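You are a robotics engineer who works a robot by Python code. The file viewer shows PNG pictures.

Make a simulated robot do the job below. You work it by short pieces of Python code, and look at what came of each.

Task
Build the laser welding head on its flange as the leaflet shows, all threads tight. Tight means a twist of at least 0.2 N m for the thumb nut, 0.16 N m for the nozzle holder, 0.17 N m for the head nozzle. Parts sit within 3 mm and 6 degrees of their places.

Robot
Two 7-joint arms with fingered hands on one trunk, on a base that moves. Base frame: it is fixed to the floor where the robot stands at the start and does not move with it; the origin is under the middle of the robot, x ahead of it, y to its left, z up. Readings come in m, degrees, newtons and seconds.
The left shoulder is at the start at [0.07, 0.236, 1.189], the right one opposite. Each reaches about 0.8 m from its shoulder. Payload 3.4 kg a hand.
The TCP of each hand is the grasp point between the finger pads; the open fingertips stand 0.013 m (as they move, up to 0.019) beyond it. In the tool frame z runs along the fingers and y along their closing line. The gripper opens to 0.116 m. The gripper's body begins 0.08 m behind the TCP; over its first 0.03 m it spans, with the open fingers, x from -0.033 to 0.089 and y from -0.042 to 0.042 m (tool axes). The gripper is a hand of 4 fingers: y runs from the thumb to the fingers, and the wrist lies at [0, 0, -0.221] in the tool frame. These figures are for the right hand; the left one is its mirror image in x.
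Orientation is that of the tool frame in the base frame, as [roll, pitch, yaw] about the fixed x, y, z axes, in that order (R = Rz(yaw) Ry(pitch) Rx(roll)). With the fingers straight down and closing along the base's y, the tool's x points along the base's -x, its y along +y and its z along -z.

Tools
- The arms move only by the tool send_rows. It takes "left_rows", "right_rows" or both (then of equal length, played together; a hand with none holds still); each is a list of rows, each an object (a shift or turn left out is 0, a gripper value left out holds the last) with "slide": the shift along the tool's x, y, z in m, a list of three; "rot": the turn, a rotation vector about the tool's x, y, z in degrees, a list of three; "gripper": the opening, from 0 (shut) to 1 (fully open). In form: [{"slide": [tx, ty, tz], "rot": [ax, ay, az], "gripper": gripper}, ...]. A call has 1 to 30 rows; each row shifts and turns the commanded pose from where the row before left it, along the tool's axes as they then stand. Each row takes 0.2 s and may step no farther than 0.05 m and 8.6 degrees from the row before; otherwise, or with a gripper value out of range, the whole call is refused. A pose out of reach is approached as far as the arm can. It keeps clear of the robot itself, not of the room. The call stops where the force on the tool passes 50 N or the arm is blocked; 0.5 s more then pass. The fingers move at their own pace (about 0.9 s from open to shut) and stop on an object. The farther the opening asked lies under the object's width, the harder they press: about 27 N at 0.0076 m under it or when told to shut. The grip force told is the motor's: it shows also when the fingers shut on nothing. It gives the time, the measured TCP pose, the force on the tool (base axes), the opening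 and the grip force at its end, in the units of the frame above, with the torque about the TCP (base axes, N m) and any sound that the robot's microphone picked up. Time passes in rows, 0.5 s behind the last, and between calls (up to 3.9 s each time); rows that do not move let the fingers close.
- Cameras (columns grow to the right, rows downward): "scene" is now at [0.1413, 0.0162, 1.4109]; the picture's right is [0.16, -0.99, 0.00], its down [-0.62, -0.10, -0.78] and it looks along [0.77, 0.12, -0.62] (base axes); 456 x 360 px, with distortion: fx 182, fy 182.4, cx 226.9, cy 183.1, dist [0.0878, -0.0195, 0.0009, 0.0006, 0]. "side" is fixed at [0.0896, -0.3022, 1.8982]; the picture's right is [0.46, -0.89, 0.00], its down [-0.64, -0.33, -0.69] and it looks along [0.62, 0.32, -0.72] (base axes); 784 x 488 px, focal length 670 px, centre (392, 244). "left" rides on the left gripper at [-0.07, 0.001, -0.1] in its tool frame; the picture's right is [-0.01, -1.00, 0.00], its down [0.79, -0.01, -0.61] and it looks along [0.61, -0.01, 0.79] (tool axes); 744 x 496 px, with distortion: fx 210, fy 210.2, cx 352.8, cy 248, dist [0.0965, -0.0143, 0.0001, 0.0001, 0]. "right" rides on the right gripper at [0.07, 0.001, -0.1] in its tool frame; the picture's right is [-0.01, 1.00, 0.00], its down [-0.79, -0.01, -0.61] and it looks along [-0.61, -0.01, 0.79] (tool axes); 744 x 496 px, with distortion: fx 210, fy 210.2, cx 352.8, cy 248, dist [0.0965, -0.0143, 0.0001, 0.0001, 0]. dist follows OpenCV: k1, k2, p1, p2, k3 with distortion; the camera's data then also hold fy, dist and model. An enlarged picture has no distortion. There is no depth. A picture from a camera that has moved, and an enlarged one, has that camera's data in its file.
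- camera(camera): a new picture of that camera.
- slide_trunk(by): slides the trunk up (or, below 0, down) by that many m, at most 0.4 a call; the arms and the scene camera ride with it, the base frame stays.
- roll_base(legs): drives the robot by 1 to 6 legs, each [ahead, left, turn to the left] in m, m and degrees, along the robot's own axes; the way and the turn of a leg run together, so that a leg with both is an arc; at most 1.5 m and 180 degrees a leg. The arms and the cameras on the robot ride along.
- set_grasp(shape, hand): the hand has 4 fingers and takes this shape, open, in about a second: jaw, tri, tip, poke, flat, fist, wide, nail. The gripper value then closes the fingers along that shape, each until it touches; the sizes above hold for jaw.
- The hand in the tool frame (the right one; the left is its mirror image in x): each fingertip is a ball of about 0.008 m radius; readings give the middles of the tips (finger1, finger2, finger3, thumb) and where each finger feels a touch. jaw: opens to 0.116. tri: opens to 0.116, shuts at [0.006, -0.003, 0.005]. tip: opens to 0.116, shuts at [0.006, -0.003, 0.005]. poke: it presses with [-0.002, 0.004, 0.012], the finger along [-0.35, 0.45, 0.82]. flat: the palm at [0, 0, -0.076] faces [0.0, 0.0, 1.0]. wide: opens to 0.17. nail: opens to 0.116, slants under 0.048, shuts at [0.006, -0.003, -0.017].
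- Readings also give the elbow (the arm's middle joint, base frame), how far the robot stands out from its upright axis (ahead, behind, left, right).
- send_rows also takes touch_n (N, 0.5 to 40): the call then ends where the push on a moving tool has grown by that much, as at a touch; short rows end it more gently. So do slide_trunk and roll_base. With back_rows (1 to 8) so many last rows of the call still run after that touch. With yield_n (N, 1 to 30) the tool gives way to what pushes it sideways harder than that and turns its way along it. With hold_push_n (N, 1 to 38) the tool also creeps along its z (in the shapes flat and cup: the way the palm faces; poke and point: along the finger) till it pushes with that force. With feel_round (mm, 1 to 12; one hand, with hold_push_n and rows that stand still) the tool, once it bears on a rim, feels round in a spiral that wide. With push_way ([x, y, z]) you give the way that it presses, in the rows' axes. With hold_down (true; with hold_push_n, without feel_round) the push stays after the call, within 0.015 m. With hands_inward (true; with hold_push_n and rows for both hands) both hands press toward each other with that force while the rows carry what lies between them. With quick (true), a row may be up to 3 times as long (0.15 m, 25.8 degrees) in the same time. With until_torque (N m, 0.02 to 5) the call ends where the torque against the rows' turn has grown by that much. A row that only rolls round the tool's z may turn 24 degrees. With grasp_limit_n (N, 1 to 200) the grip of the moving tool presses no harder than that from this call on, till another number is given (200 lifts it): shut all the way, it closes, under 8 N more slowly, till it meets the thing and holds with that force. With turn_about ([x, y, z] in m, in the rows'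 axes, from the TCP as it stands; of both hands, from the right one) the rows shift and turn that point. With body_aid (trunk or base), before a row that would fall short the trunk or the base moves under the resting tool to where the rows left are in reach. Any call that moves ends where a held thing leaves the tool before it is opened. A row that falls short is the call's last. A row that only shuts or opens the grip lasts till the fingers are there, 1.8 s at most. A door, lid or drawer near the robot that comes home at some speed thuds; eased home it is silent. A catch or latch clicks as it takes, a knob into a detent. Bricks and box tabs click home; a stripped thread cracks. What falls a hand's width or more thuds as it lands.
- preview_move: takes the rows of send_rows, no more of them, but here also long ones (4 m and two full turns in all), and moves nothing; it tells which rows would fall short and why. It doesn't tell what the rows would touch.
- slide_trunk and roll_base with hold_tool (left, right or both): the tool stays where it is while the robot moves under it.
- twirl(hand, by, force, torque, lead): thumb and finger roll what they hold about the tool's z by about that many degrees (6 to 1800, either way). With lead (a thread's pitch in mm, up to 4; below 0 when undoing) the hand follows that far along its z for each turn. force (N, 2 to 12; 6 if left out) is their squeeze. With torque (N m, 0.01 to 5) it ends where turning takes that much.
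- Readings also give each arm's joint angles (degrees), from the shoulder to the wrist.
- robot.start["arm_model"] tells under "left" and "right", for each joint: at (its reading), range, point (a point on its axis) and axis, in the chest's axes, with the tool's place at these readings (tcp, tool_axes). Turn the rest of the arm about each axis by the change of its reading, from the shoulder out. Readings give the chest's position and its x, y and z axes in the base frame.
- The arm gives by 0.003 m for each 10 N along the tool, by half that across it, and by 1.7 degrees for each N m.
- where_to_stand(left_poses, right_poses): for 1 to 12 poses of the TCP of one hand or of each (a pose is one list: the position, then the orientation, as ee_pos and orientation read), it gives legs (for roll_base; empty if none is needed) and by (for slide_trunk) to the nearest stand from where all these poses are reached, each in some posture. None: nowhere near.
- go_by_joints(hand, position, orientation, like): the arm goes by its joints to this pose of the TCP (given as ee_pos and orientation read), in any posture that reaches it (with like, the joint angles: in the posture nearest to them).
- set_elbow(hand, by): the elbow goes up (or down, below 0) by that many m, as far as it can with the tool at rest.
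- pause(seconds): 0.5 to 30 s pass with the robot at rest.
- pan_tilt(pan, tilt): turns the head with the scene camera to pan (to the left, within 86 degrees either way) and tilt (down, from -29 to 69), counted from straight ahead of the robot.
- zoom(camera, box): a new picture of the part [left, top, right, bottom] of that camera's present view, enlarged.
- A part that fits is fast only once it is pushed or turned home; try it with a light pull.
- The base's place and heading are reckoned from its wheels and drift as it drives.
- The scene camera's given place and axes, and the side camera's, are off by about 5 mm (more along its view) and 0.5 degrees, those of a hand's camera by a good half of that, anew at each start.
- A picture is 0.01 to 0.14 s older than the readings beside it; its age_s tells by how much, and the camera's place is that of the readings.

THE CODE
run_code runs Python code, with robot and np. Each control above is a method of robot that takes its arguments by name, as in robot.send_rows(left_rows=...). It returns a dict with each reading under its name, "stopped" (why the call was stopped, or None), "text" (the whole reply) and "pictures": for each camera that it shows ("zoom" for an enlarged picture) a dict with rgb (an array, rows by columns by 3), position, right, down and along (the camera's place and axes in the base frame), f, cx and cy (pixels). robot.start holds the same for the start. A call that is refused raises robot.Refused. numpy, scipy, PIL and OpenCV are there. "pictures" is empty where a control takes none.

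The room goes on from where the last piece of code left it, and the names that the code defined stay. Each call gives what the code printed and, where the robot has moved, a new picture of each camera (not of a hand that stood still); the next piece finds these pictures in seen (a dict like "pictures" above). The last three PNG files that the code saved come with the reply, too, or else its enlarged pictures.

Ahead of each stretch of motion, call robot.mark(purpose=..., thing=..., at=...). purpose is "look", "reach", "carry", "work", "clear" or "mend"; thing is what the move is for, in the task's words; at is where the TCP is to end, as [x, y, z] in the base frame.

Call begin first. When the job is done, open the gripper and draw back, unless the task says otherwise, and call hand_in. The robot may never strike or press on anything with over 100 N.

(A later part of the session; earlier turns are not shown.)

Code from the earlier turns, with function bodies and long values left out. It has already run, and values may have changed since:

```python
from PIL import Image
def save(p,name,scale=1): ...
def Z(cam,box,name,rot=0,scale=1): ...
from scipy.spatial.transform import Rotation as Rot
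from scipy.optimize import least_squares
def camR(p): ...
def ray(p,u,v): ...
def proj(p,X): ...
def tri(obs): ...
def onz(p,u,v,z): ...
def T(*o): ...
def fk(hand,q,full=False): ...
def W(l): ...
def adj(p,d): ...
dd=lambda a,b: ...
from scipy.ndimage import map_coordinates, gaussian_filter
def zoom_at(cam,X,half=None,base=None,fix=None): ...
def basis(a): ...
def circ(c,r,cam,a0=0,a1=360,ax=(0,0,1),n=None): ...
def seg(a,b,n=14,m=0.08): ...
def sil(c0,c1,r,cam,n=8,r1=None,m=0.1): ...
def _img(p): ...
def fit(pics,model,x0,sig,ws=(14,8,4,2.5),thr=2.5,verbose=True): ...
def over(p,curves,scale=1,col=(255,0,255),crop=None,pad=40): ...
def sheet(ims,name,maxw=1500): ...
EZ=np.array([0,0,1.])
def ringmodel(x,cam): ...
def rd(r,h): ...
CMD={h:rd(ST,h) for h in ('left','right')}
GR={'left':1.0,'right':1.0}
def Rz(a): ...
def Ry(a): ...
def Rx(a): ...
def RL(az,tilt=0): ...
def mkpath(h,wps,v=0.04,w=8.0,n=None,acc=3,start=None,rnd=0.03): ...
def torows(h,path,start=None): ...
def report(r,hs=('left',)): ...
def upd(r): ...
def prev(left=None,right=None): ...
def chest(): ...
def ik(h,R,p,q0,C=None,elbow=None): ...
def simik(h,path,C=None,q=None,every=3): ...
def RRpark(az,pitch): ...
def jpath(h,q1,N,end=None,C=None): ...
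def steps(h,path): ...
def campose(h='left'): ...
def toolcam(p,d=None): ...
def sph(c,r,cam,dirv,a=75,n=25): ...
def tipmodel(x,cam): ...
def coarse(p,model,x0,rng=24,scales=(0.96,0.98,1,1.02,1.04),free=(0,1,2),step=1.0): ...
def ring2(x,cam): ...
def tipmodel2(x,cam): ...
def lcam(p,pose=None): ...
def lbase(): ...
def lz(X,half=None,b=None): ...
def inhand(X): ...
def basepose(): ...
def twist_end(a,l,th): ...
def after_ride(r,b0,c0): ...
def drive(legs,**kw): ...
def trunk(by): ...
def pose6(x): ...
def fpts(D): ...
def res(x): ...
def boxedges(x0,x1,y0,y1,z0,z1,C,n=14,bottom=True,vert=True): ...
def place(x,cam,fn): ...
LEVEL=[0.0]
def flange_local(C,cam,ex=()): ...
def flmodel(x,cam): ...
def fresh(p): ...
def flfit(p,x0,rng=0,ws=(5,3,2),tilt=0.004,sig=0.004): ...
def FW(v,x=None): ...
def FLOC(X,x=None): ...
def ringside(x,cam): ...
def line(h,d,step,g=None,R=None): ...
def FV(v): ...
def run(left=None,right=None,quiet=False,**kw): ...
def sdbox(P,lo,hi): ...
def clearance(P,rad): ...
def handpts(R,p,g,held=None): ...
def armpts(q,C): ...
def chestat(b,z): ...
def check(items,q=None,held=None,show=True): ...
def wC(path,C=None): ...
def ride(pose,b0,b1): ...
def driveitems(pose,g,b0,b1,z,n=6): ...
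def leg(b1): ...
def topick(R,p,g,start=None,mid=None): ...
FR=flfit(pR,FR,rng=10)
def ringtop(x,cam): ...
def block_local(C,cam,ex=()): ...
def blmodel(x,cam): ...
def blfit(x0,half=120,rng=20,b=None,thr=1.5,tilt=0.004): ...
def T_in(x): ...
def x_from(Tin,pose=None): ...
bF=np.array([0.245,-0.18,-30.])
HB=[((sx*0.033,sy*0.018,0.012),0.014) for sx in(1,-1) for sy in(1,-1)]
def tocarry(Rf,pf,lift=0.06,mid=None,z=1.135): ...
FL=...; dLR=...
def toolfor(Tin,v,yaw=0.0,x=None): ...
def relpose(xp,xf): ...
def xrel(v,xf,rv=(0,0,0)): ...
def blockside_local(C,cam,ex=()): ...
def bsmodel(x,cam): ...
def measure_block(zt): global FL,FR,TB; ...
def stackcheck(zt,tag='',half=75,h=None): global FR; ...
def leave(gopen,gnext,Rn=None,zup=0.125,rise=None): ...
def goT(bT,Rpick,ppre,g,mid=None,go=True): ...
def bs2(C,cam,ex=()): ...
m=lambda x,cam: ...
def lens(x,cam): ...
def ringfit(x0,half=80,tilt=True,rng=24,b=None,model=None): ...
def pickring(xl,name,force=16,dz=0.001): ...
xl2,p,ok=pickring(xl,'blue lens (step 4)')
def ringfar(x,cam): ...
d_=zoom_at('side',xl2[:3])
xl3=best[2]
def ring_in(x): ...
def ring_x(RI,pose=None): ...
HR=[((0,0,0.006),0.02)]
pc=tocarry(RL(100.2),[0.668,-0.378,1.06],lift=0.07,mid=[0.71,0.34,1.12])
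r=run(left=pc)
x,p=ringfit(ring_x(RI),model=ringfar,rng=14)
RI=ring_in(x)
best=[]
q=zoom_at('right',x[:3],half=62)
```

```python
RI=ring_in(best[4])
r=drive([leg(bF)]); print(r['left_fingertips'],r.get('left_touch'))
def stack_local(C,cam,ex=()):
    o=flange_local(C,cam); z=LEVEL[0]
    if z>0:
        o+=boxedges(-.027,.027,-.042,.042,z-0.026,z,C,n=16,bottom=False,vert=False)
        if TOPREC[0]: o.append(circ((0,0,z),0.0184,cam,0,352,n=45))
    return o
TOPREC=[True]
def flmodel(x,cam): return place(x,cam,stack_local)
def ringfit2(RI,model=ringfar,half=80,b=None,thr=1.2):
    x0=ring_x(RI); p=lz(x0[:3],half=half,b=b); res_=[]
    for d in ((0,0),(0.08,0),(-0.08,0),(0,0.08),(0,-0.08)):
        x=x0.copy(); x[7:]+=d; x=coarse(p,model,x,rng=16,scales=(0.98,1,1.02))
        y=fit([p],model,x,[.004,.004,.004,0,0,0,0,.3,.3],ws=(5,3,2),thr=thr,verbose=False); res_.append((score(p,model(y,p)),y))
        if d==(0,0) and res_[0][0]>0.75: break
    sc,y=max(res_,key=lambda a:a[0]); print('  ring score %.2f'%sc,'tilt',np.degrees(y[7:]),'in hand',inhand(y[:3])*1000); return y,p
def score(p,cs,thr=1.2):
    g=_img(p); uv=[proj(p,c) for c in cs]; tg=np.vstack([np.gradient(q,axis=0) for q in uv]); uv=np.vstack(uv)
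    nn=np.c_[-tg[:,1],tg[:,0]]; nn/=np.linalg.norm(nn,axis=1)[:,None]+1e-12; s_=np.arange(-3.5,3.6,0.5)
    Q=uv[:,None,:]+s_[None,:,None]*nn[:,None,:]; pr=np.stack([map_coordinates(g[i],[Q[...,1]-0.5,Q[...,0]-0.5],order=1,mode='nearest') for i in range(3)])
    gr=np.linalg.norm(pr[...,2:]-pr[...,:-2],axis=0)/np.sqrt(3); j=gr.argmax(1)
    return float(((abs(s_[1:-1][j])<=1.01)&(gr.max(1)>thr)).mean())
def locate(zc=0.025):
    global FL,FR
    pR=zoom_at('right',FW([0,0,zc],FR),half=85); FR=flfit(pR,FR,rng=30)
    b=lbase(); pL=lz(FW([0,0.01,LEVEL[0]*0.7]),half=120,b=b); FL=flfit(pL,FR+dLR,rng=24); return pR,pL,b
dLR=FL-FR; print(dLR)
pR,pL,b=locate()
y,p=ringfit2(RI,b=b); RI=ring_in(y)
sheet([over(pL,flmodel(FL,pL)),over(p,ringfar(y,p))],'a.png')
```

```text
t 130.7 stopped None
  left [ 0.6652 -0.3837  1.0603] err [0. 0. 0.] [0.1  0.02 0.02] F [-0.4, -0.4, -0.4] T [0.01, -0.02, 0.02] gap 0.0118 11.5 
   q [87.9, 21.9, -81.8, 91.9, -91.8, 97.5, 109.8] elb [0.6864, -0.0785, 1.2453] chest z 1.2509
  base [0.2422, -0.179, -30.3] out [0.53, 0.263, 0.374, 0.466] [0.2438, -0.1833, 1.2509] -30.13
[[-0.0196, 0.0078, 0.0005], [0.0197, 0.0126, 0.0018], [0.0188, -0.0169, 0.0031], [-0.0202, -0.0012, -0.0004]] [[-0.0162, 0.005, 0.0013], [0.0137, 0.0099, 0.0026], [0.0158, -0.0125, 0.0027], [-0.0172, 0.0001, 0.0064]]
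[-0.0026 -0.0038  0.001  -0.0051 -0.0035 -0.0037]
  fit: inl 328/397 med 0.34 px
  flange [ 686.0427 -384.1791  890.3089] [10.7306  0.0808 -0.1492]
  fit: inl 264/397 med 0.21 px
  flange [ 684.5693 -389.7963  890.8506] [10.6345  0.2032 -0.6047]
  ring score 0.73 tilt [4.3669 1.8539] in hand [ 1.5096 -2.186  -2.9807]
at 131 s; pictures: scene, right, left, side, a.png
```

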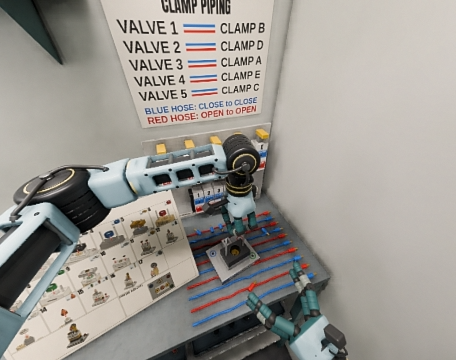

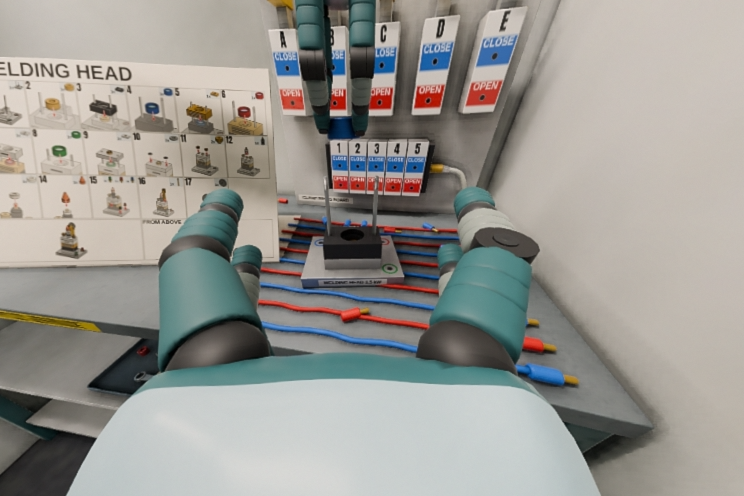

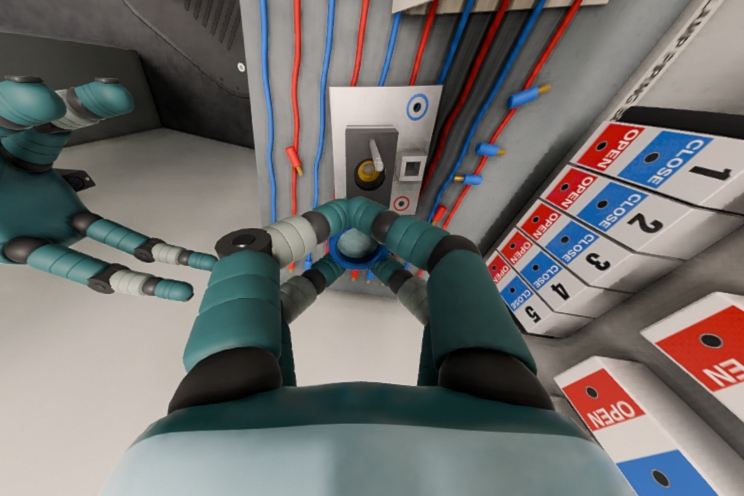

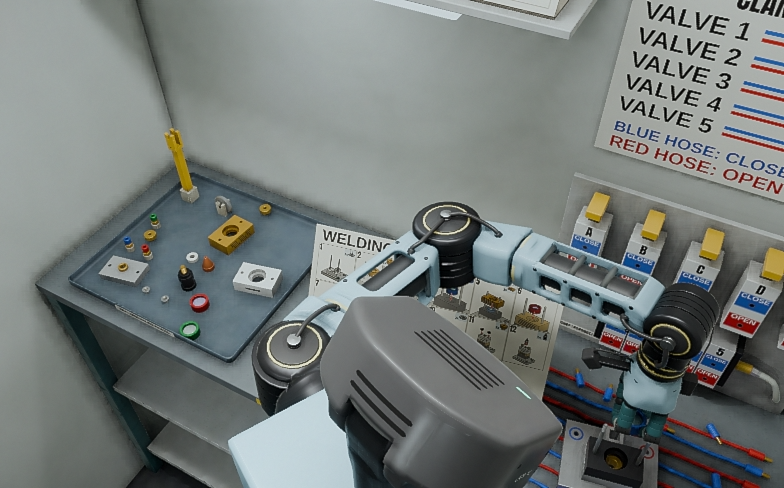

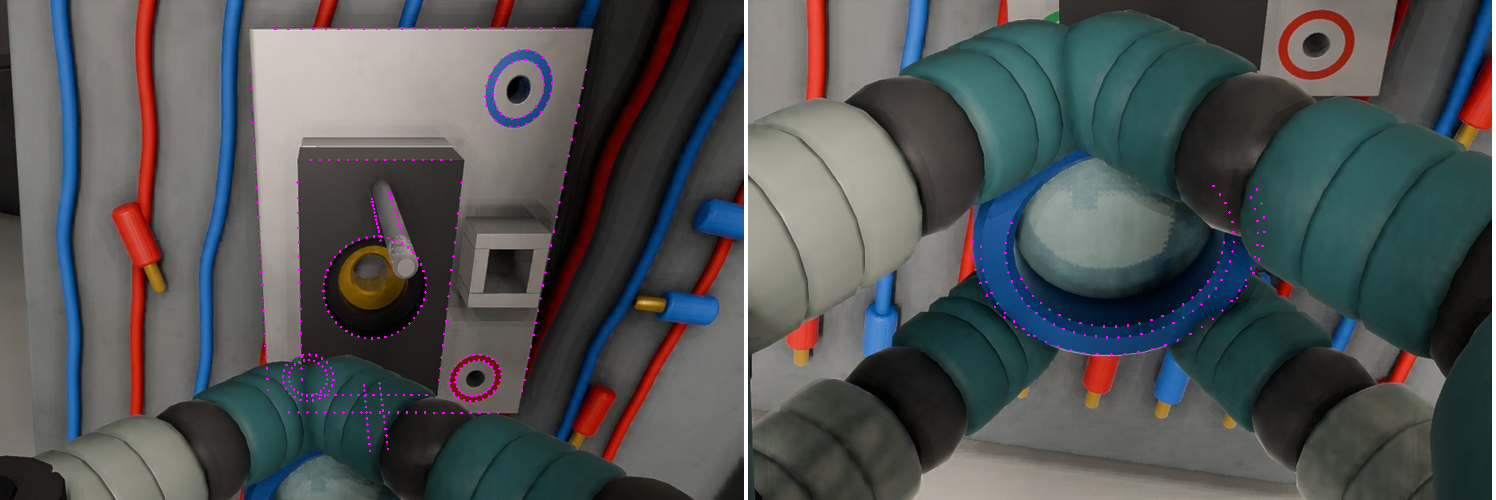

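```python
def toolring(RI,v,R0=None):
    """tool pose with the held ring's axis along the flange's and its top at flange-local v"""
    Rf,tf=pose6(FL); R0=CMD['left'][0] if R0 is None else R0; a=R0@RI[0]; b=Rf@EZ
    k=np.cross(a,b); R=Rot.from_rotvec(k/np.linalg.norm(k)*np.arcsin(np.linalg.norm(k))).as_matrix()@R0 if np.linalg.norm(k)>1e-9 else R0
    return R,tf+Rf@np.array(v,float)-R@RI[1]
def ringside(x,cam):
    c=x[:3];R,h,ri,ch=x[3:7]; ax=np.array([x[7],x[8],1.])/np.linalg.norm([x[7],x[8],1.])
    return [circ(c-ax*ch,R,cam,120,240,ax),circ(c,R-ch,cam,-40,40,ax),circ(c,ri+ch,cam,-50,50,ax),circ(c,ri+ch,cam,130,230,ax),circ(c-ax*(h-ch),R,cam,-85,85,ax,n=50)]
def measure_ring(model=ringfar,side=ringside,hr=75):
    global FL,FR,RI
    b=lbase(); pL=lz(FW([0,0.012,LEVEL[0]*0.8]),half=150,b=b); FL=flfit(pL,FL,rng=8)
    y,p=ringfit2(RI,model=model,b=b); RI=ring_in(y); Rf=pose6(FL)[0]; ax=Rf.T@np.r_[y[7:],1]; vL=FLOC(y[:3]); bot=vL-ax/np.linalg.norm(ax)*y[4]
    print('left cam: ring top',vL*1000,'bottom',bot*1000,'tilt',np.degrees(ax[:2]))
    pR=zoom_at('right',FW([0,0,LEVEL[0]*0.7],FR),half=hr); FR=flfit(pR,FR,rng=8); Rr=pose6(FR)[0]; a2=Rr@ax
    x=np.r_[xrel(vL,FR)[:3],y[3:7],a2[:2]/a2[2]]; x=fit([pR],side,x,[0.0003,0.002,0.001,0,0,0,0,0.005,0.02],ws=(5,3,2),thr=1.5)
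    a2=Rr.T@np.r_[x[7:],1]; vR=FLOC(x[:3],FR); botR=vR-a2/np.linalg.norm(a2)*y[4]; print('right cam: ring top',vR*1000,'bottom',botR*1000,'tilt',np.degrees(a2[:2]))
    return bot,botR,ax,a2,[over(pL,flmodel(FL,pL)+model(y,pL)),over(pR,flmodel(FR,pR)+side(x,pR))]
zt=LEVEL[0]+0.018+0.006
w=[toolring(RI,[0,-0.002,0.138]),toolring(RI,[0,-0.002,zt+0.015]),toolring(RI,[0,-0.0005,zt])]
pl=mkpath('left',w,v=0.010,w=2,rnd=0.008,acc=2); r=run(left=pl,touch_n=4); print(r['left_fingertips'],r.get('left_touch'))
bot,botR,ax,a2,ims=measure_ring(); sheet(ims,'a.png')
```

```text
t 136.5 stopped None
  left [ 0.6808 -0.3863  0.9375] err [-1.2  3.  -0.2] [-0.07  0.01 -0.03] F [0.2, 0.2, -0.9] T [-0.02, 0.01, -0.01] gap 0.0122 11.3 
   q [78.8, 18.7, -91.9, 86.3, -104.9, 86.6, 108.9] elb [0.6784, -0.0923, 1.1993] chest z 1.2501
  > left joints allow a turn about the tool's z of: [280.0, -80.0]
[[-0.0196, 0.0078, 0.0005], [0.0197, 0.0126, 0.0018], [0.019, -0.0167, 0.0038], [-0.0203, -0.0017, 0.0001]] [[-0.0153, 0.0049, -0.0003], [0.0151, 0.0101, 0.0032], [0.0158, -0.0127, 0.0028], [-0.0158, -0.0022, 0.0041]]
  fit: inl 155/397 med 0.50 px
  flange [ 684.7562 -390.3314  891.0975] [10.6015  0.2647 -0.1596]
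  ring score 0.63 tilt [-0.1478  2.0733] in hand [ 2.2886 -2.4241 -1.696 ]
left cam: ring top [-0.1298 -0.6473 48.4776] bottom [-0.254  -1.3787 30.4929] tilt [0.3958 2.3298]
  fit: inl 293/397 med 0.32 px
  flange [ 686.263  -384.8678  891.7094] [10.7166  0.1728 -0.2102]
  fit: inl 86/115 med 0.23 px
right cam: ring top [10.9494 -0.0397 43.3497] bottom [10.9623 -0.3306 25.352 ] tilt [-0.041   0.9261]
at 137 s; pictures: scene, left, side, a.png
```

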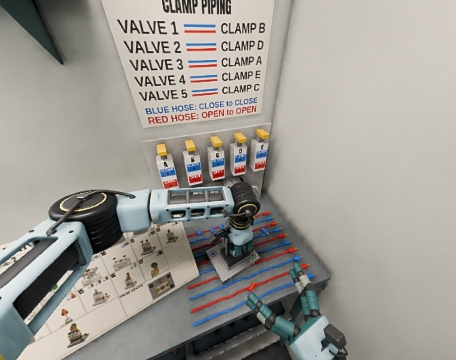

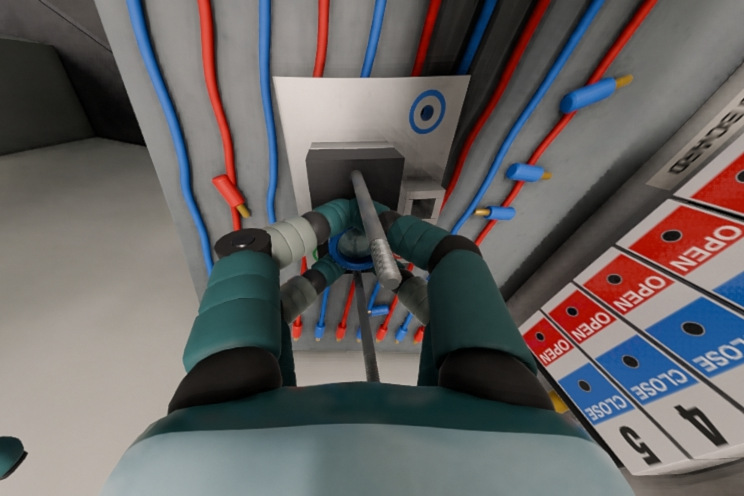

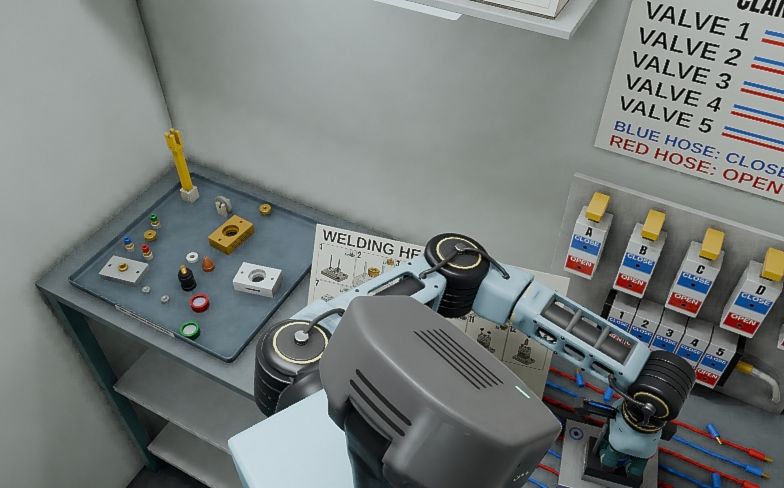

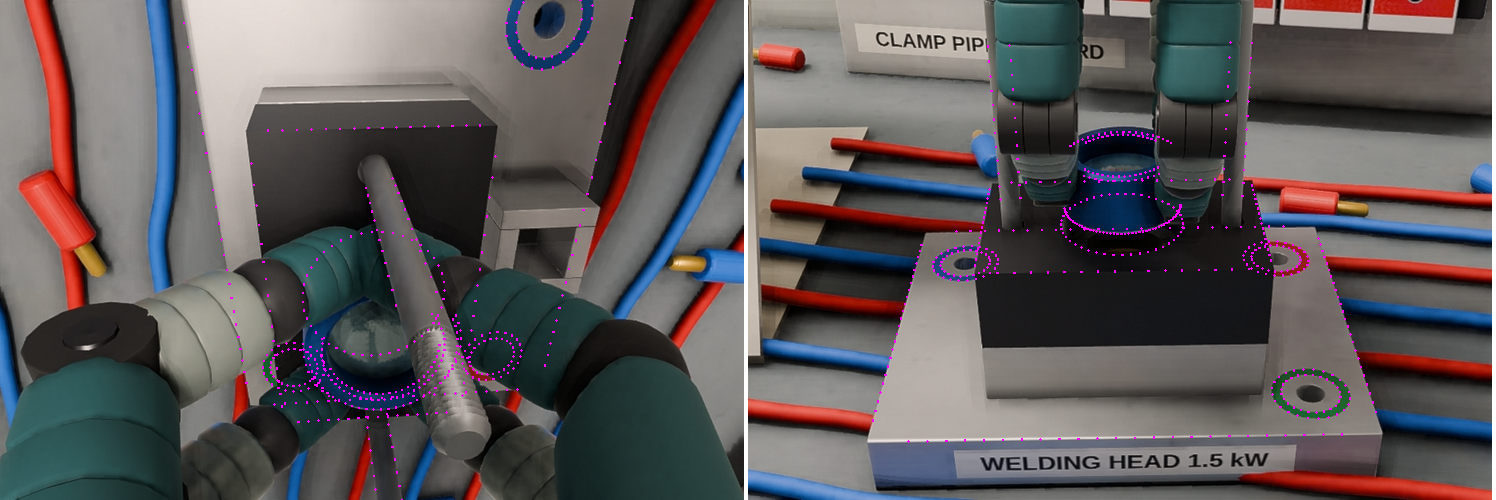

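```python
import inspect
src_fit='''
def fit(pics,model,x0,sig,ws=(14,8,4,2.5),thr=2.5,verbose=True):
    x0=np.array(x0,float);sig=np.array(sig,float);fr=sig>0;x=x0.copy()
    for w in ws:
        M=[]
        for p in pics:
            g=_img(p);H,Wd=g.shape[1:];cs=model(x,p)
            uv=[proj(p,c) for c in cs]; tg=np.vstack([np.gradient(q,axis=0) for q in uv]); uv=np.vstack(uv)
            nn=np.c_[-tg[:,1],tg[:,0]]; nn/=np.linalg.norm(nn,axis=1)[:,None]+1e-12
            s_=np.arange(-w-1,w+1.01,0.5); pr=0
            for o in (-1.5,0,1.5):
                Q=uv[:,None,:]+s_[None,:,None]*nn[:,None,:]+o*np.c_[nn[:,1],-nn[:,0]][:,None,:]
                pr=pr+np.stack([map_coordinates(g[i],[Q[...,1]-0.5,Q[...,0]-0.5],order=1,mode='nearest') for i in range(3)])/3
            gr=np.linalg.norm(pr[...,2:]-pr[...,:-2],axis=0)/np.sqrt(3); s2=s_[1:-1]
            pk=np.zeros_like(gr,bool); pk[:,1:-1]=(gr[:,1:-1]>=gr[:,:-2])&(gr[:,1:-1]>gr[:,2:])
            sc=np.where(pk&(gr>thr),np.sqrt(gr)*np.exp(-0.5*(s2/(0.8*w))**2),0)
            j=np.clip(sc.argmax(1),1,len(s2)-2); i=np.arange(len(j))
            ok=(sc.max(1)>0)&(uv[:,0]>3)&(uv[:,0]<Wd-3)&(uv[:,1]>3)&(uv[:,1]<H-3)
            if 'mask' in p: ok&=p['mask'][np.clip(uv[:,1].astype(int),0,H-1),np.clip(uv[:,0].astype(int),0,Wd-1)]
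            a,b,c=gr[i,j-1],gr[i,j],gr[i,j+1]; off=s2[j]+0.5*np.clip(0.5*(a-c)/(a-2*b+c-1e-9),-1,1)
            M.append((p,uv+off[:,None]*nn,nn,ok))
        def raw(y):
            xx=x0.copy();xx[fr]=x0[fr]+y*sig[fr]
            return np.concatenate([(((proj(p,np.vstack(model(xx,p)))-tq)*nn).sum(1))[ok] for p,tq,nn,ok in M])
        fs=max(0.5,w/5)
        def rs(y):
            r=raw(y); return np.r_[np.sign(r)*fs*np.sqrt(np.log1p((r/fs)**2)),y*0.7]
        so=least_squares(rs,(x[fr]-x0[fr])/sig[fr],max_nfev=25)
        x=x0.copy();x[fr]=x0[fr]+so.x*sig[fr]
    r=raw(so.x); nt=sum(len(m[3]) for m in M)
    if verbose: print('  fit: inl %d/%d med %.2f px'%((abs(r)<1.2).sum(),nt,np.median(abs(r)) if len(r) else -1))
    return x
'''
exec(src_fit)
pR=zoom_at('right',FW([0,0,0.032],FR),half=62); FR2=flfit(pR,FR,rng=0)
def ringside(x,cam):
    c=x[:3];R,h,ri,ch=x[3:7]; ax=np.array([x[7],x[8],1.])/np.linalg.norm([x[7],x[8],1.])
    return [circ(c-ax*ch,R,cam,140,220,ax),circ(c,R-ch,cam,-36,36,ax),circ(c,ri+ch,cam,-50,50,ax),circ(c,ri+ch,cam,130,230,ax),circ(c-ax*(h-ch),R,cam,-88,88,ax,n=60)]
for z0 in (0.047,0.049,0.051):
    x=np.r_[xrel([0,-0.0005,z0],FR2)[:3],RI[2],0,0.01]; x=fit([pR],ringside,x,[0,0.002,0.002,0,0,0,0,0.01,0.03],ws=(5,3,2),thr=1.2); print(FLOC(x[:3],FR2)*1000,np.degrees(x[7:]))
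y,p=ringfit2(RI)
br=lambda im:im.point(lambda v:int(255*(v/255)**0.55))
sheet([br(over(pR,ringside(x,pR),2).crop((450,200,1100,750))),br(over(p,ringfar(y,p)))],'a.png')
```

```text
fit: inl 231/397 med 0.33 px
  flange [ 686.4486 -384.7988  891.6674] [10.6938  0.1648 -0.1868]
  fit: inl 62/117 med 0.83 px
[ 0.0259 -0.3674 47.3025] [-0.2276  1.3908]
  fit: inl 58/117 med 0.68 px
[-0.1175 -1.1253 49.2207] [ 0.7036 -0.5951]
  fit: inl 91/117 med 0.33 px
[ 0.0665 -0.1404 50.4679] [0.1465 1.2327]
  ring score 0.64 tilt [0.5277 2.0813] in hand [ 1.7568 -2.5103 -2.2758]
at 137 s; pictures: a.png
```

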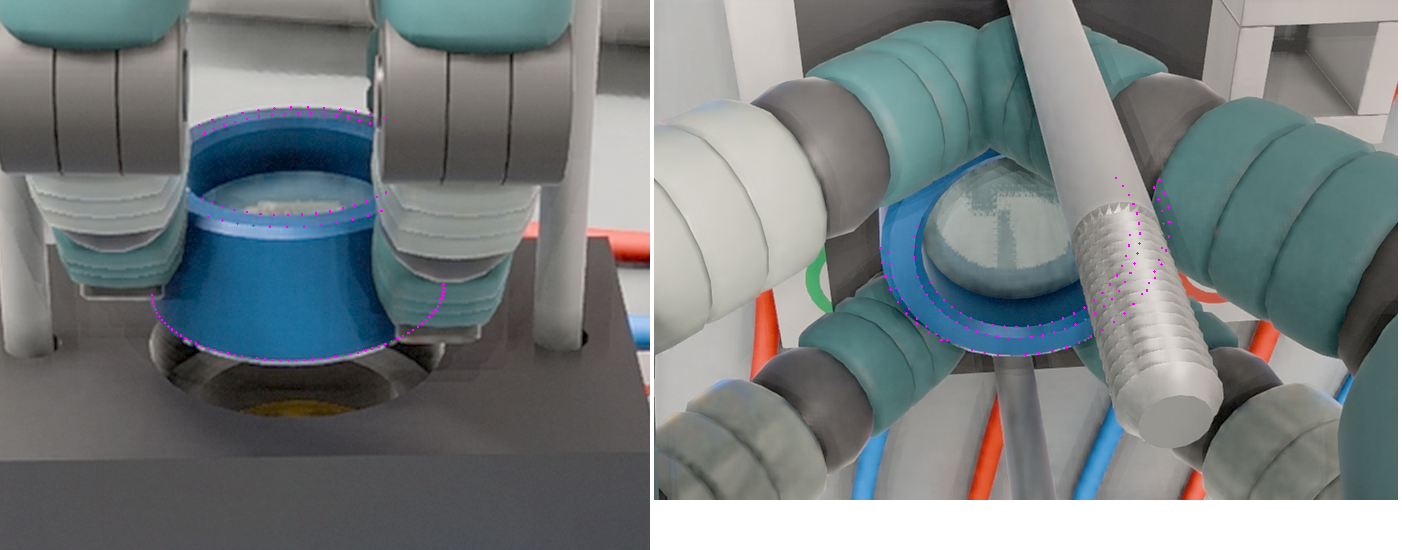

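```python
RI=ring_in(y)
R0_,p0=CMD['left']; c=p0+R0_@RI[1]; dR=Rot.from_rotvec(np.radians(1.0)*FV([1,0,0])).as_matrix()
R1=dR@R0_; p1=c+FV([0.0002,0.0001,0])-R1@RI[1]
pl=[(R1,p1-EZ*d,0.0) for d in [0.001,0.0025]+list(np.arange(0.004,0.0125,0.001))]
r=run(left=pl,touch_n=3); print((p0-CMD['left'][1])[2],r['left_fingertips'],r.get('left_touch'))
pR=zoom_at('right',FW([0,0,0.032],FR),half=62); FR2=flfit(pR,FR,rng=0)
def ringtopside(x,cam): return ringside(x,cam)[:4]
x=np.r_[xrel([0,0,0.0504-(p0-CMD['left'][1])[2]],FR2)[:3],RI[2],0,0.0]; x=coarse(pR,ringtopside,x,rng=8,scales=(1,),free=(1,2)); x=fit([pR],ringtopside,x,[0,0.002,0.002,0,0,0,0,0.01,0.03],ws=(3,2),thr=1.2); print(FLOC(x[:3],FR2)*1000,np.degrees(x[7:]))
sheet([br(over(pR,ringtopside(x,pR),2).crop((450,250,1100,750)))],'a.png')
```

```text
t 139.4 stopped stopped in row 11 (left hand): the force on the tool changed by as much as was asked; the commanded pose now lies on the row's line, as far along as the tool got
  left [ 0.6818 -0.3874  0.9292] err [-0.4  1.8  0. ] [ 0.03  0.01 -0.23] F [-0.1, -0.4, -0.5] T [-0.01, 0.01, -0.02] gap 0.0118 13.7 
   q [78.2, 17.5, -92.5, 84.4, -105.0, 86.7, 108.2] elb [0.6758, -0.0958, 1.1941] chest z 1.2501
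  > left joints allow a turn about the tool's z of: [280.0, -90.0]
  > stopped in row 11 (left hand): the force on the tool changed by as much as was asked; the commanded pose now lies on the row's line, as far along as the tool got
0.008517683938346288 [[-0.0195, 0.0073, 0.0014], [0.0197, 0.0126, 0.0018], [0.019, -0.0167, 0.0038], [-0.0203, -0.0017, 0.0001]] [[-0.0148, 0.0051, 0.0013], [0.0153, 0.0091, 0.0031], [0.0161, -0.0131, 0.0026], [-0.017, -0.0013, 0.0037]]
  fit: inl 237/397 med 0.32 px
  flange [ 686.4658 -384.7608  891.6525] [10.7106  0.1774 -0.1874]
  fit: inl 45/57 med 0.32 px
[-0.0688 -0.3668 42.0844] [0.8583 0.5615]
at 139 s; pictures: scene, left, side, a.png
```

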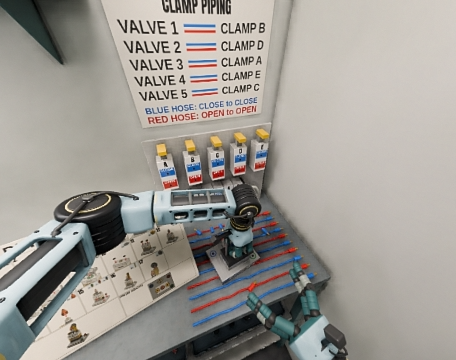

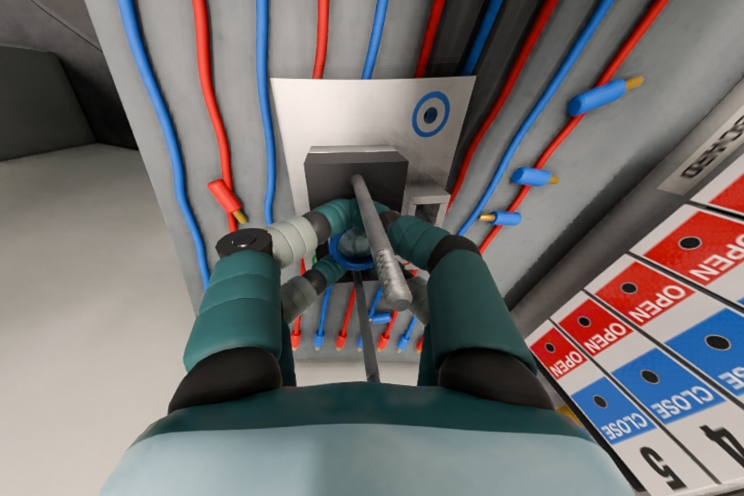

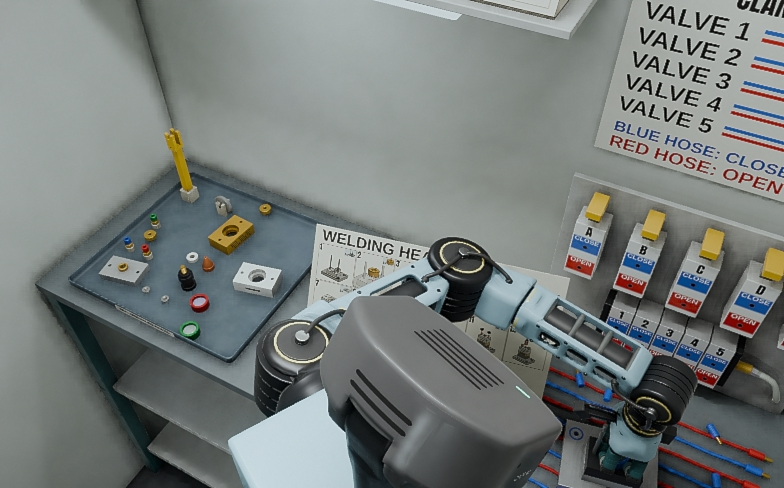

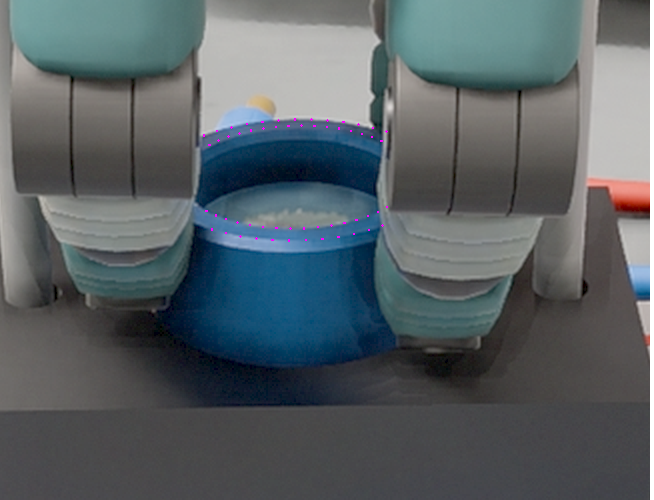

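```python
robot.mark(purpose='clear',thing='blue lens (step 4)',at=[0.635,-0.28,1.105])
R0_,p0=CMD['left']
r=run(left=[(R0_,p0,0.27),(R0_,p0+EZ*0.001,0.27),(R0_,p0+EZ*0.002,0.27)]); print(r['left_fingertips'],r.get('left_touch'))
def seatcheck(zt,RIx,half=62):
    pR=zoom_at('right',FW([0,0,zt-0.005],FR),half=half); F2=flfit(pR,FR,rng=6)
    x=np.r_[xrel([0,0,zt],F2)[:3],RIx,0,0.0]; x=coarse(pR,ringtopside,x,rng=14,scales=(1,),free=(1,2)); x=fit([pR],ringtopside,x,[0,0.002,0.002,0,0,0,0,0.03,0.03],ws=(3,2),thr=1.2); print('seat',FLOC(x[:3],F2)*1000,np.degrees(x[7:]))
    return br(over(pR,ringtopside(x,pR),1.5,crop=True,pad=130))
sheet([seatcheck(0.034,RI[2])],'a.png')
```

```text
t 141.3 stopped None
  left [ 0.6816 -0.3886  0.9311] err [-0.6  0.6 -0.1] [ 0.23  0.05 -0.03] F [-0.1, 0.8, 0.7] T [0.02, 0.01, 0.01] gap 0.0331 0.1 
   q [78.3, 17.3, -92.4, 84.2, -104.9, 86.9, 108.2] elb [0.6758, -0.0987, 1.1941] chest z 1.25
  > left joints allow a turn about the tool's z of: [280.0, -90.0]
[[-0.0188, 0.0235, 0.0041], [0.0188, 0.0303, 0.0061], [0.0188, -0.0238, 0.0054], [-0.0188, -0.0245, 0.0051]] [None, [0.0186, 0.0269, 0.0114], None, None]
  fit: inl 228/397 med 0.32 px
  flange [ 686.4733 -384.7963  891.8295] [10.6978  0.2272 -0.1194]
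  fit: inl 55/57 med 0.22 px
seat [-0.0321 -0.177  35.0084] [-0.0786 -0.2568]
at 141 s; pictures: scene, left, side, a.png
```

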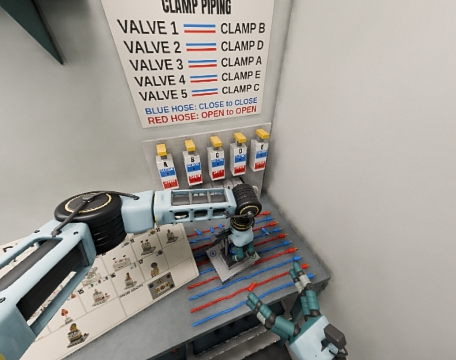

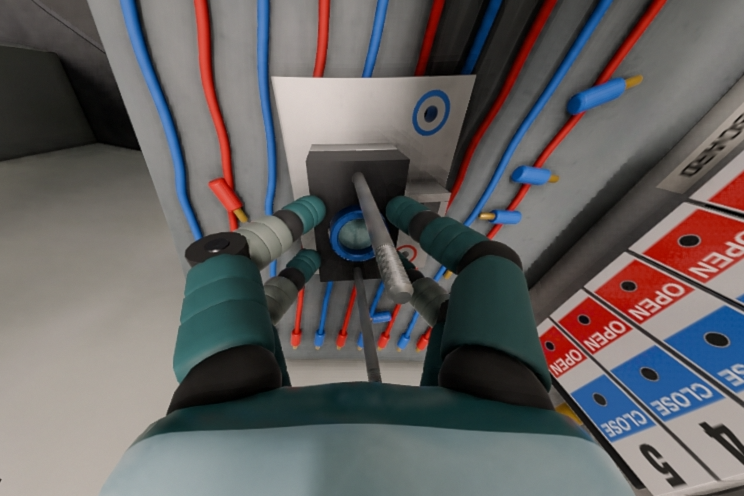

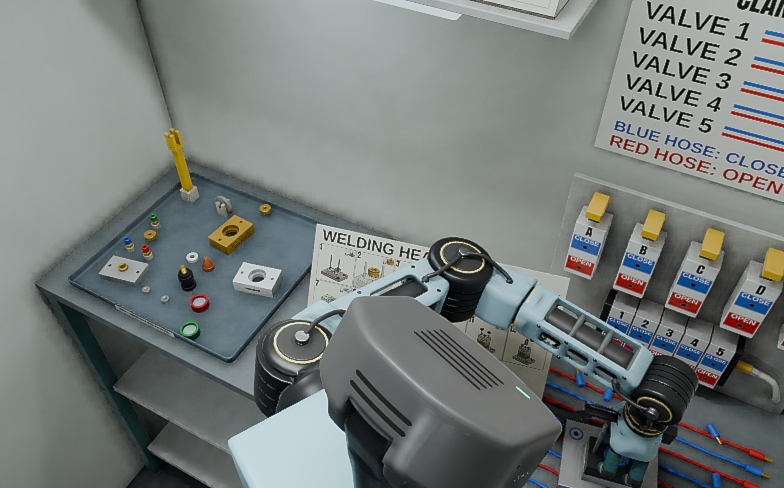

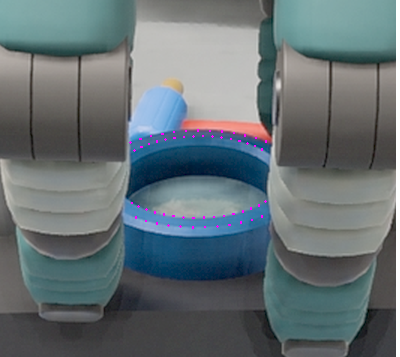

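```python
pa=leave(0.27,0.56,RL(125))[1:]; check(wC(pa)); r=run(left=pa,quiet=True)
im=seatcheck(0.035,RI[2])
bT=np.array([0.245,0.10,-30.])
robot.mark(purpose='reach',thing='gold block (step 5)',at=[0.842,0.487,0.879])
pb=goT(bT,RL(174.3),[0.842,0.485,0.935],0.56)
r=run(left=pb)
xg,p=blfit(np.r_[0.844,0.485,0.881,np.radians(84.3),0,0],half=110,rng=36)
sheet([im,over(p,blmodel(xg,p))],'a.png')
```

```text
n 10 ik err 0.0 dq 8 qmin [  79.   17.  -92.   84. -104.   87.  107.] qmax [ 90.  41. -76. 117. -84. 102. 141.] end [ 90.  41. -76. 117. -84. 102. 141.] 
   {'hand-stack': (-0.013, 0)}
  fit: inl 261/397 med 0.30 px
  flange [ 686.514  -384.8474  891.7251] [10.6414  0.1455 -0.1162]
  fit: inl 50/57 med 0.22 px
seat [-0.0742 -0.396  35.1062] [-0.2498  0.15  ]
n 6 ik err 0.0 dq 1 qmin [ 90.  41. -77. 116. -84. 102. 142.] qmax [ 90.  41. -77. 116. -84. 102. 142.] end [ 90.  41. -77. 116. -84. 102. 142.] 
   {}
t 146.0 stopped None
  left [ 0.6376 -0.0003  1.1062] err [0. 0. 0.] [ 0.28 -0.05  0.  ] F [0.5, -0.3, 0.6] T [0.0, 0.03, -0.02] gap 0.0644 0.1 
   q [90.3, 41.4, -76.4, 117.6, -83.3, 102.2, 142.1] elb [0.6951, 0.2936, 1.2594] chest z 1.2536
  base [0.248, 0.0982, -30.0] out [0.445, 0.263, 0.46, 0.467] [0.2453, 0.0936, 1.2536] -30.03
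n 19 ik err 0.0 dq 9 qmin [ 78.  44. -98.  77. -88.  71.  94.] qmax [ 93. 110. -68. 135. -72. 107. 145.] end [ 78.  97. -98.  77. -84.  71.  94.] 
   {'hand-leaflet': (0.049, 5)}
t 151.0 stopped None
  left [0.8434 0.4899 0.9367] err [1.4 4.9 1.7] [-0.02 -0.2  -0.3 ] F [0.3, -0.5, 0.8] T [0.03, 0.02, 0.03] gap 0.0645 0.0 
   q [74.9, 97.8, -94.9, 79.0, -84.2, 70.6, 94.3] elb [0.5499, 0.5112, 1.255] chest z 1.2558
  > left joints allow a turn about the tool's z of: [260.0, -70.0]
  fit: inl 181/181 med 0.24 px
  block [843.9345 478.5573 879.7381] [83.9138  0.1031 -0.0139] in hand [ 2.5648  6.2187 55.2619]
at 151 s; pictures: scene, right, left, side, a.png
```

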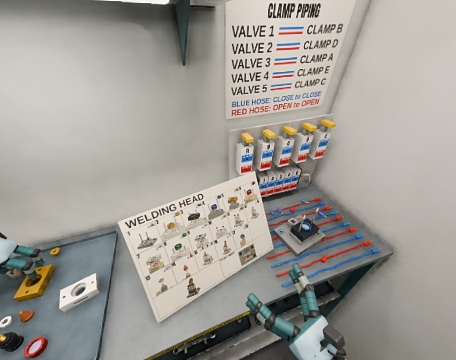

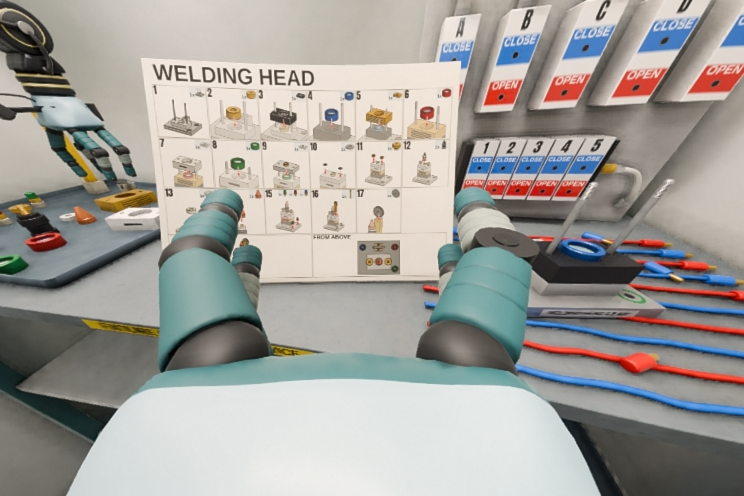

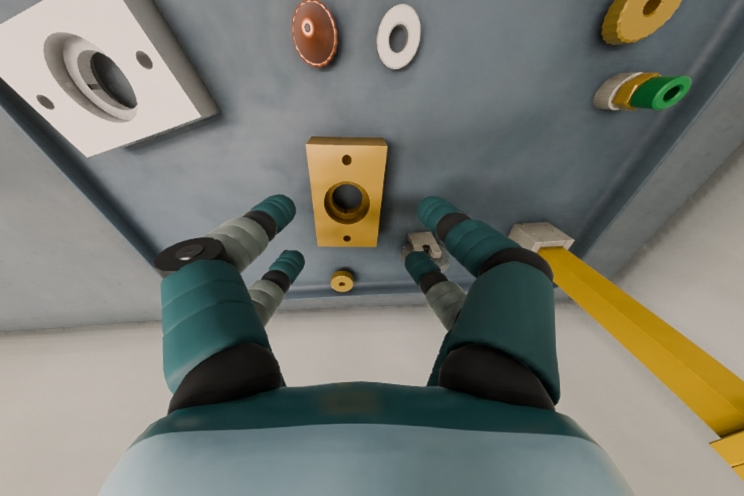

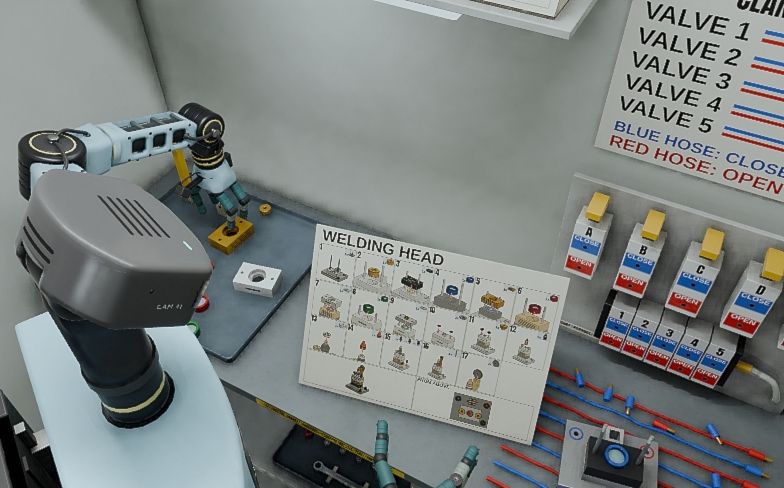

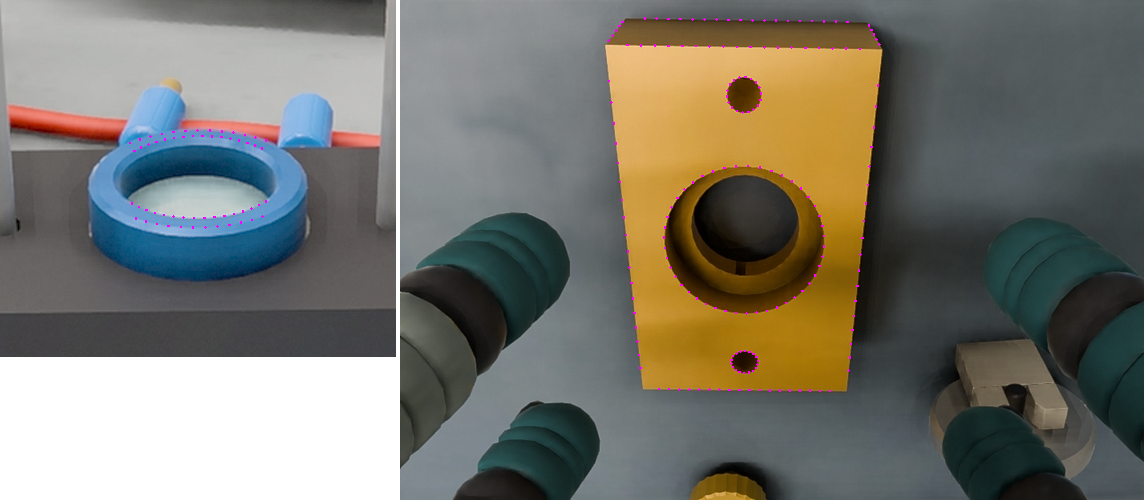

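```python
zf=xg[2]-0.026
Rf_,tf_=pose6(xg)
for nm,u,v,z in [('stand corner',555,345,zf),('stand corner2',625,340,zf),('wheel edge',530,420,zf+0.022),('wheel edge2',695,430,zf+0.022)]:
    X=onz(p,u,v,z); print(nm,X,'block frame',Rf_.T@(X-tf_)*1000)
def pickblock(xb,name,g=0.55):
    R=RL(np.degrees(xb[3])+90); tg=xb[:3]-EZ*0.0015
    robot.mark(purpose='reach',thing=name,at=[float(a) for a in tg])
    r=run(left=mkpath('left',[(R,tg+EZ*0.028,g),(R,tg)],v=0.014,rnd=0.015),quiet=True)
    x,p=blfit(xb,rng=14); tg2=x[:3]-EZ*0.0015; R=RL(np.degrees(x[3])+90)
    if np.linalg.norm(tg2-tg)>0.004: print('OFF',tg2-tg); return x,p,False
    r=run(left=[(R,tg2,0.5),(R,tg2,0.0)],grasp_limit_n=27); print(r.get('left_touch'))
    x,p=blfit(x,rng=8); return x,p,True
```

```text
stand corner [0.8941 0.5352 0.8537] block frame [ 61.6477 -43.9678 -25.9359]
stand corner2 [0.8943 0.5556 0.8537] block frame [ 81.9773 -41.9217 -25.9446]
wheel edge [0.9038 0.5244 0.8757] block frame [ 51.8925 -54.7262  -3.9141]
wheel edge2 [0.9119 0.5712 0.8757] block frame [ 99.3612 -57.7481  -3.9203]
at 151 s; pictures: none, as the robot has not moved
```

```python
_run=run
def run(left=None,right=None,quiet=False,**kw):
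    paths={h:p for h,p in (('left',left),('right',right)) if p}
    N=len(next(iter(paths.values())))
    for i in range(0,N,30):
        st={h:CMD[h] for h in paths}
        a={h+'_rows':torows(h,p[i:i+30]) for h,p in paths.items()}
        r=robot.send_rows(**a,**kw); upd(r)
        for h,p in paths.items():
            ch=p[i:i+30]; e=ch[-1]; CMD[h]=(e[0],e[1]); GR[h]=e[2]
            R,pm=rd(r,h)
            if r['stopped']:
                import re
                m=re.search(r'row (\d+)',r['stopped']); k=min(int(m.group(1)),len(ch)) if m else len(ch)
                ch2=[(st[h][0],st[h][1],0)]+ch[:k]; GR[h]=ch[k-1][2]; best=None
                for a_,b_ in zip(ch2[:-1],ch2[1:]):
                    for t in np.linspace(0,1,21):
                        q=a_[1]+(b_[1]-a_[1])*t; Rq=a_[0]@Rot.from_rotvec(Rot.from_matrix(a_[0].T@b_[0]).as_rotvec()*t).as_matrix()
                        c=np.linalg.norm(q-pm+OFF[h])+0.1*Rot.from_matrix(Rq.T@R).magnitude()
                        if best is None or c<best[0]: best=(c,Rq,q)
                CMD[h]=(best[1],best[2])
            elif not kw.get('hold_push_n') and np.linalg.norm(r[h+'_force'])<4 and np.linalg.norm(pm-CMD[h][1])<0.009:
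                OFN[h]=min(OFN[h]+1,4); OFF[h]=OFF[h]+(pm-CMD[h][1]-OFF[h])/OFN[h]
            if kw.get('hold_push_n') and not kw.get('feel_round'):
                CMD[h]=(CMD[h][0],np.r_[CMD[h][1][:2],pm[2]-OFF[h][2]])
            if np.linalg.norm(pm-CMD[h][1])>0.009 or kw.get('feel_round'):
                print('  (cmd reset to reading)',np.round((pm-CMD[h][1])*1000,1)); CMD[h]=(CMD[h][0],pm-OFF[h])
            if np.degrees(Rot.from_matrix(R.T@CMD[h][0]).magnitude())>2: print('  (orientation reset)'); CMD[h]=(R,CMD[h][1])
        if r['stopped']: break
    if not quiet or r['stopped']: report(r,list(paths))
    return r
OFF={'left':np.array([0.0014,0.004,0.0015]),'right':np.zeros(3)}; OFN={'left':1,'right':0}
_ar=after_ride
def after_ride(r,b0,c0):
    _ar(r,b0,c0)
    for h in OFF: OFF[h]=np.zeros(3); OFN[h]=1
xg2,p,ok=pickblock(xg,'gold block (step 5)')
if ok:
    TB=T_in(xg2)
    robot.mark(purpose='carry',thing='gold block (step 5)',at=[0.684,-0.386,0.94])
    pc=tocarry(RL(100.5),[0.667,-0.378,1.07],lift=0.07); q=check(wC(pc),held=HB); q=check(driveitems(pc[-1][:2],0.45,basepose(),bF,1.25),q,held=HB)
    r=run(left=pc,quiet=True)
    if not r['stopped']:
        r=drive([leg(bF)]); TOPREC[0]=False
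        pR,pL,b=locate(); xb4,p=blfit(x_from(TB),b=b,rng=10); TB=T_in(xb4)
sheet([over(pL,flmodel(FL,pL),0.7),over(p,blmodel(xb4,p),0.7)],'a.png')
```

```text
fit: inl 153/181 med 0.24 px
  block [844.6487 480.3276 880.4326] [83.5498  0.1232 -0.0288] in hand [ 0.5225 -1.836  -2.1945]
t 154.3 stopped None
  left [0.8442 0.4835 0.88  ] err [-0.4  3.2  1.1] [ 0.   -0.    0.05] F [-0.9, 0.1, 0.4] T [-0.05, -0.05, -0.01] gap 0.048 27.3 
   q [69.4, 91.9, -99.8, 73.7, -80.0, 61.1, 92.7] elb [0.5726, 0.4973, 1.2439] chest z 1.2558
  > left joints allow a turn about the tool's z of: [260.0, -80.0]
[[-0.0182, 0.028, 0.0051], [0.0196, 0.0266, 0.0035], [0.0185, -0.0272, 0.0038], [-0.0189, -0.0253, 0.0047]]
  fit: inl 146/181 med 0.28 px
  block [844.7746 479.7692 880.6969] [84.0603  0.1203 -0.2156] in hand [ 0.1879  0.5407 -1.7643]
n 23 ik err 0.0 dq 9 qmin [ 70.  22. -99.  74. -93.  63.  93.] qmax [ 89. 111. -64. 135. -71. 108. 124.] end [ 87.  22. -80.  91. -93.  99. 109.] 
   {'hand-leaflet': (0.035, 12), 'hand-bench': (0.011, 0)}
n 6 ik err 0.0 dq 1 qmin [ 87.  22. -79.  91. -92.  99. 110.] qmax [ 87.  22. -79.  91. -92.  99. 110.] end [ 87.  22. -79.  91. -92.  99. 110.] 
   {'hand-leaflet': (0.044, 0), 'hand-stack': (0.04, 4)}
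t 162.6 stopped None
  left [ 0.6746 -0.3748  1.0717] err [0. 0. 0.] [ 0.02 -0.1   0.1 ] F [0.5, -0.4, -2.1] T [0.03, -0.03, -0.01] gap 0.048 26.8 
   q [88.9, 22.7, -80.6, 92.2, -91.0, 98.9, 110.0] elb [0.6898, -0.0702, 1.2472] chest z 1.2451
  base [0.2421, -0.1761, -29.6] out [0.537, 0.263, 0.379, 0.467] [0.2475, -0.1816, 1.2451] -29.73
  fit: inl 282/352 med 0.26 px
  flange [ 688.3883 -384.0363  890.7824] [10.9252  0.0858 -0.124 ]
  fit: inl 135/352 med 0.13 px
  flange [ 686.5555 -389.7412  891.8867] [10.5861  0.2894 -0.1187]
  fit: inl 150/181 med 0.31 px
  block [ 674.0665 -375.601  1073.2777] [11.3688  0.4512 -0.4349] in hand [ 0.6857  0.6753 -1.5777]
at 163 s; pictures: scene, right, left, side, a.png
```

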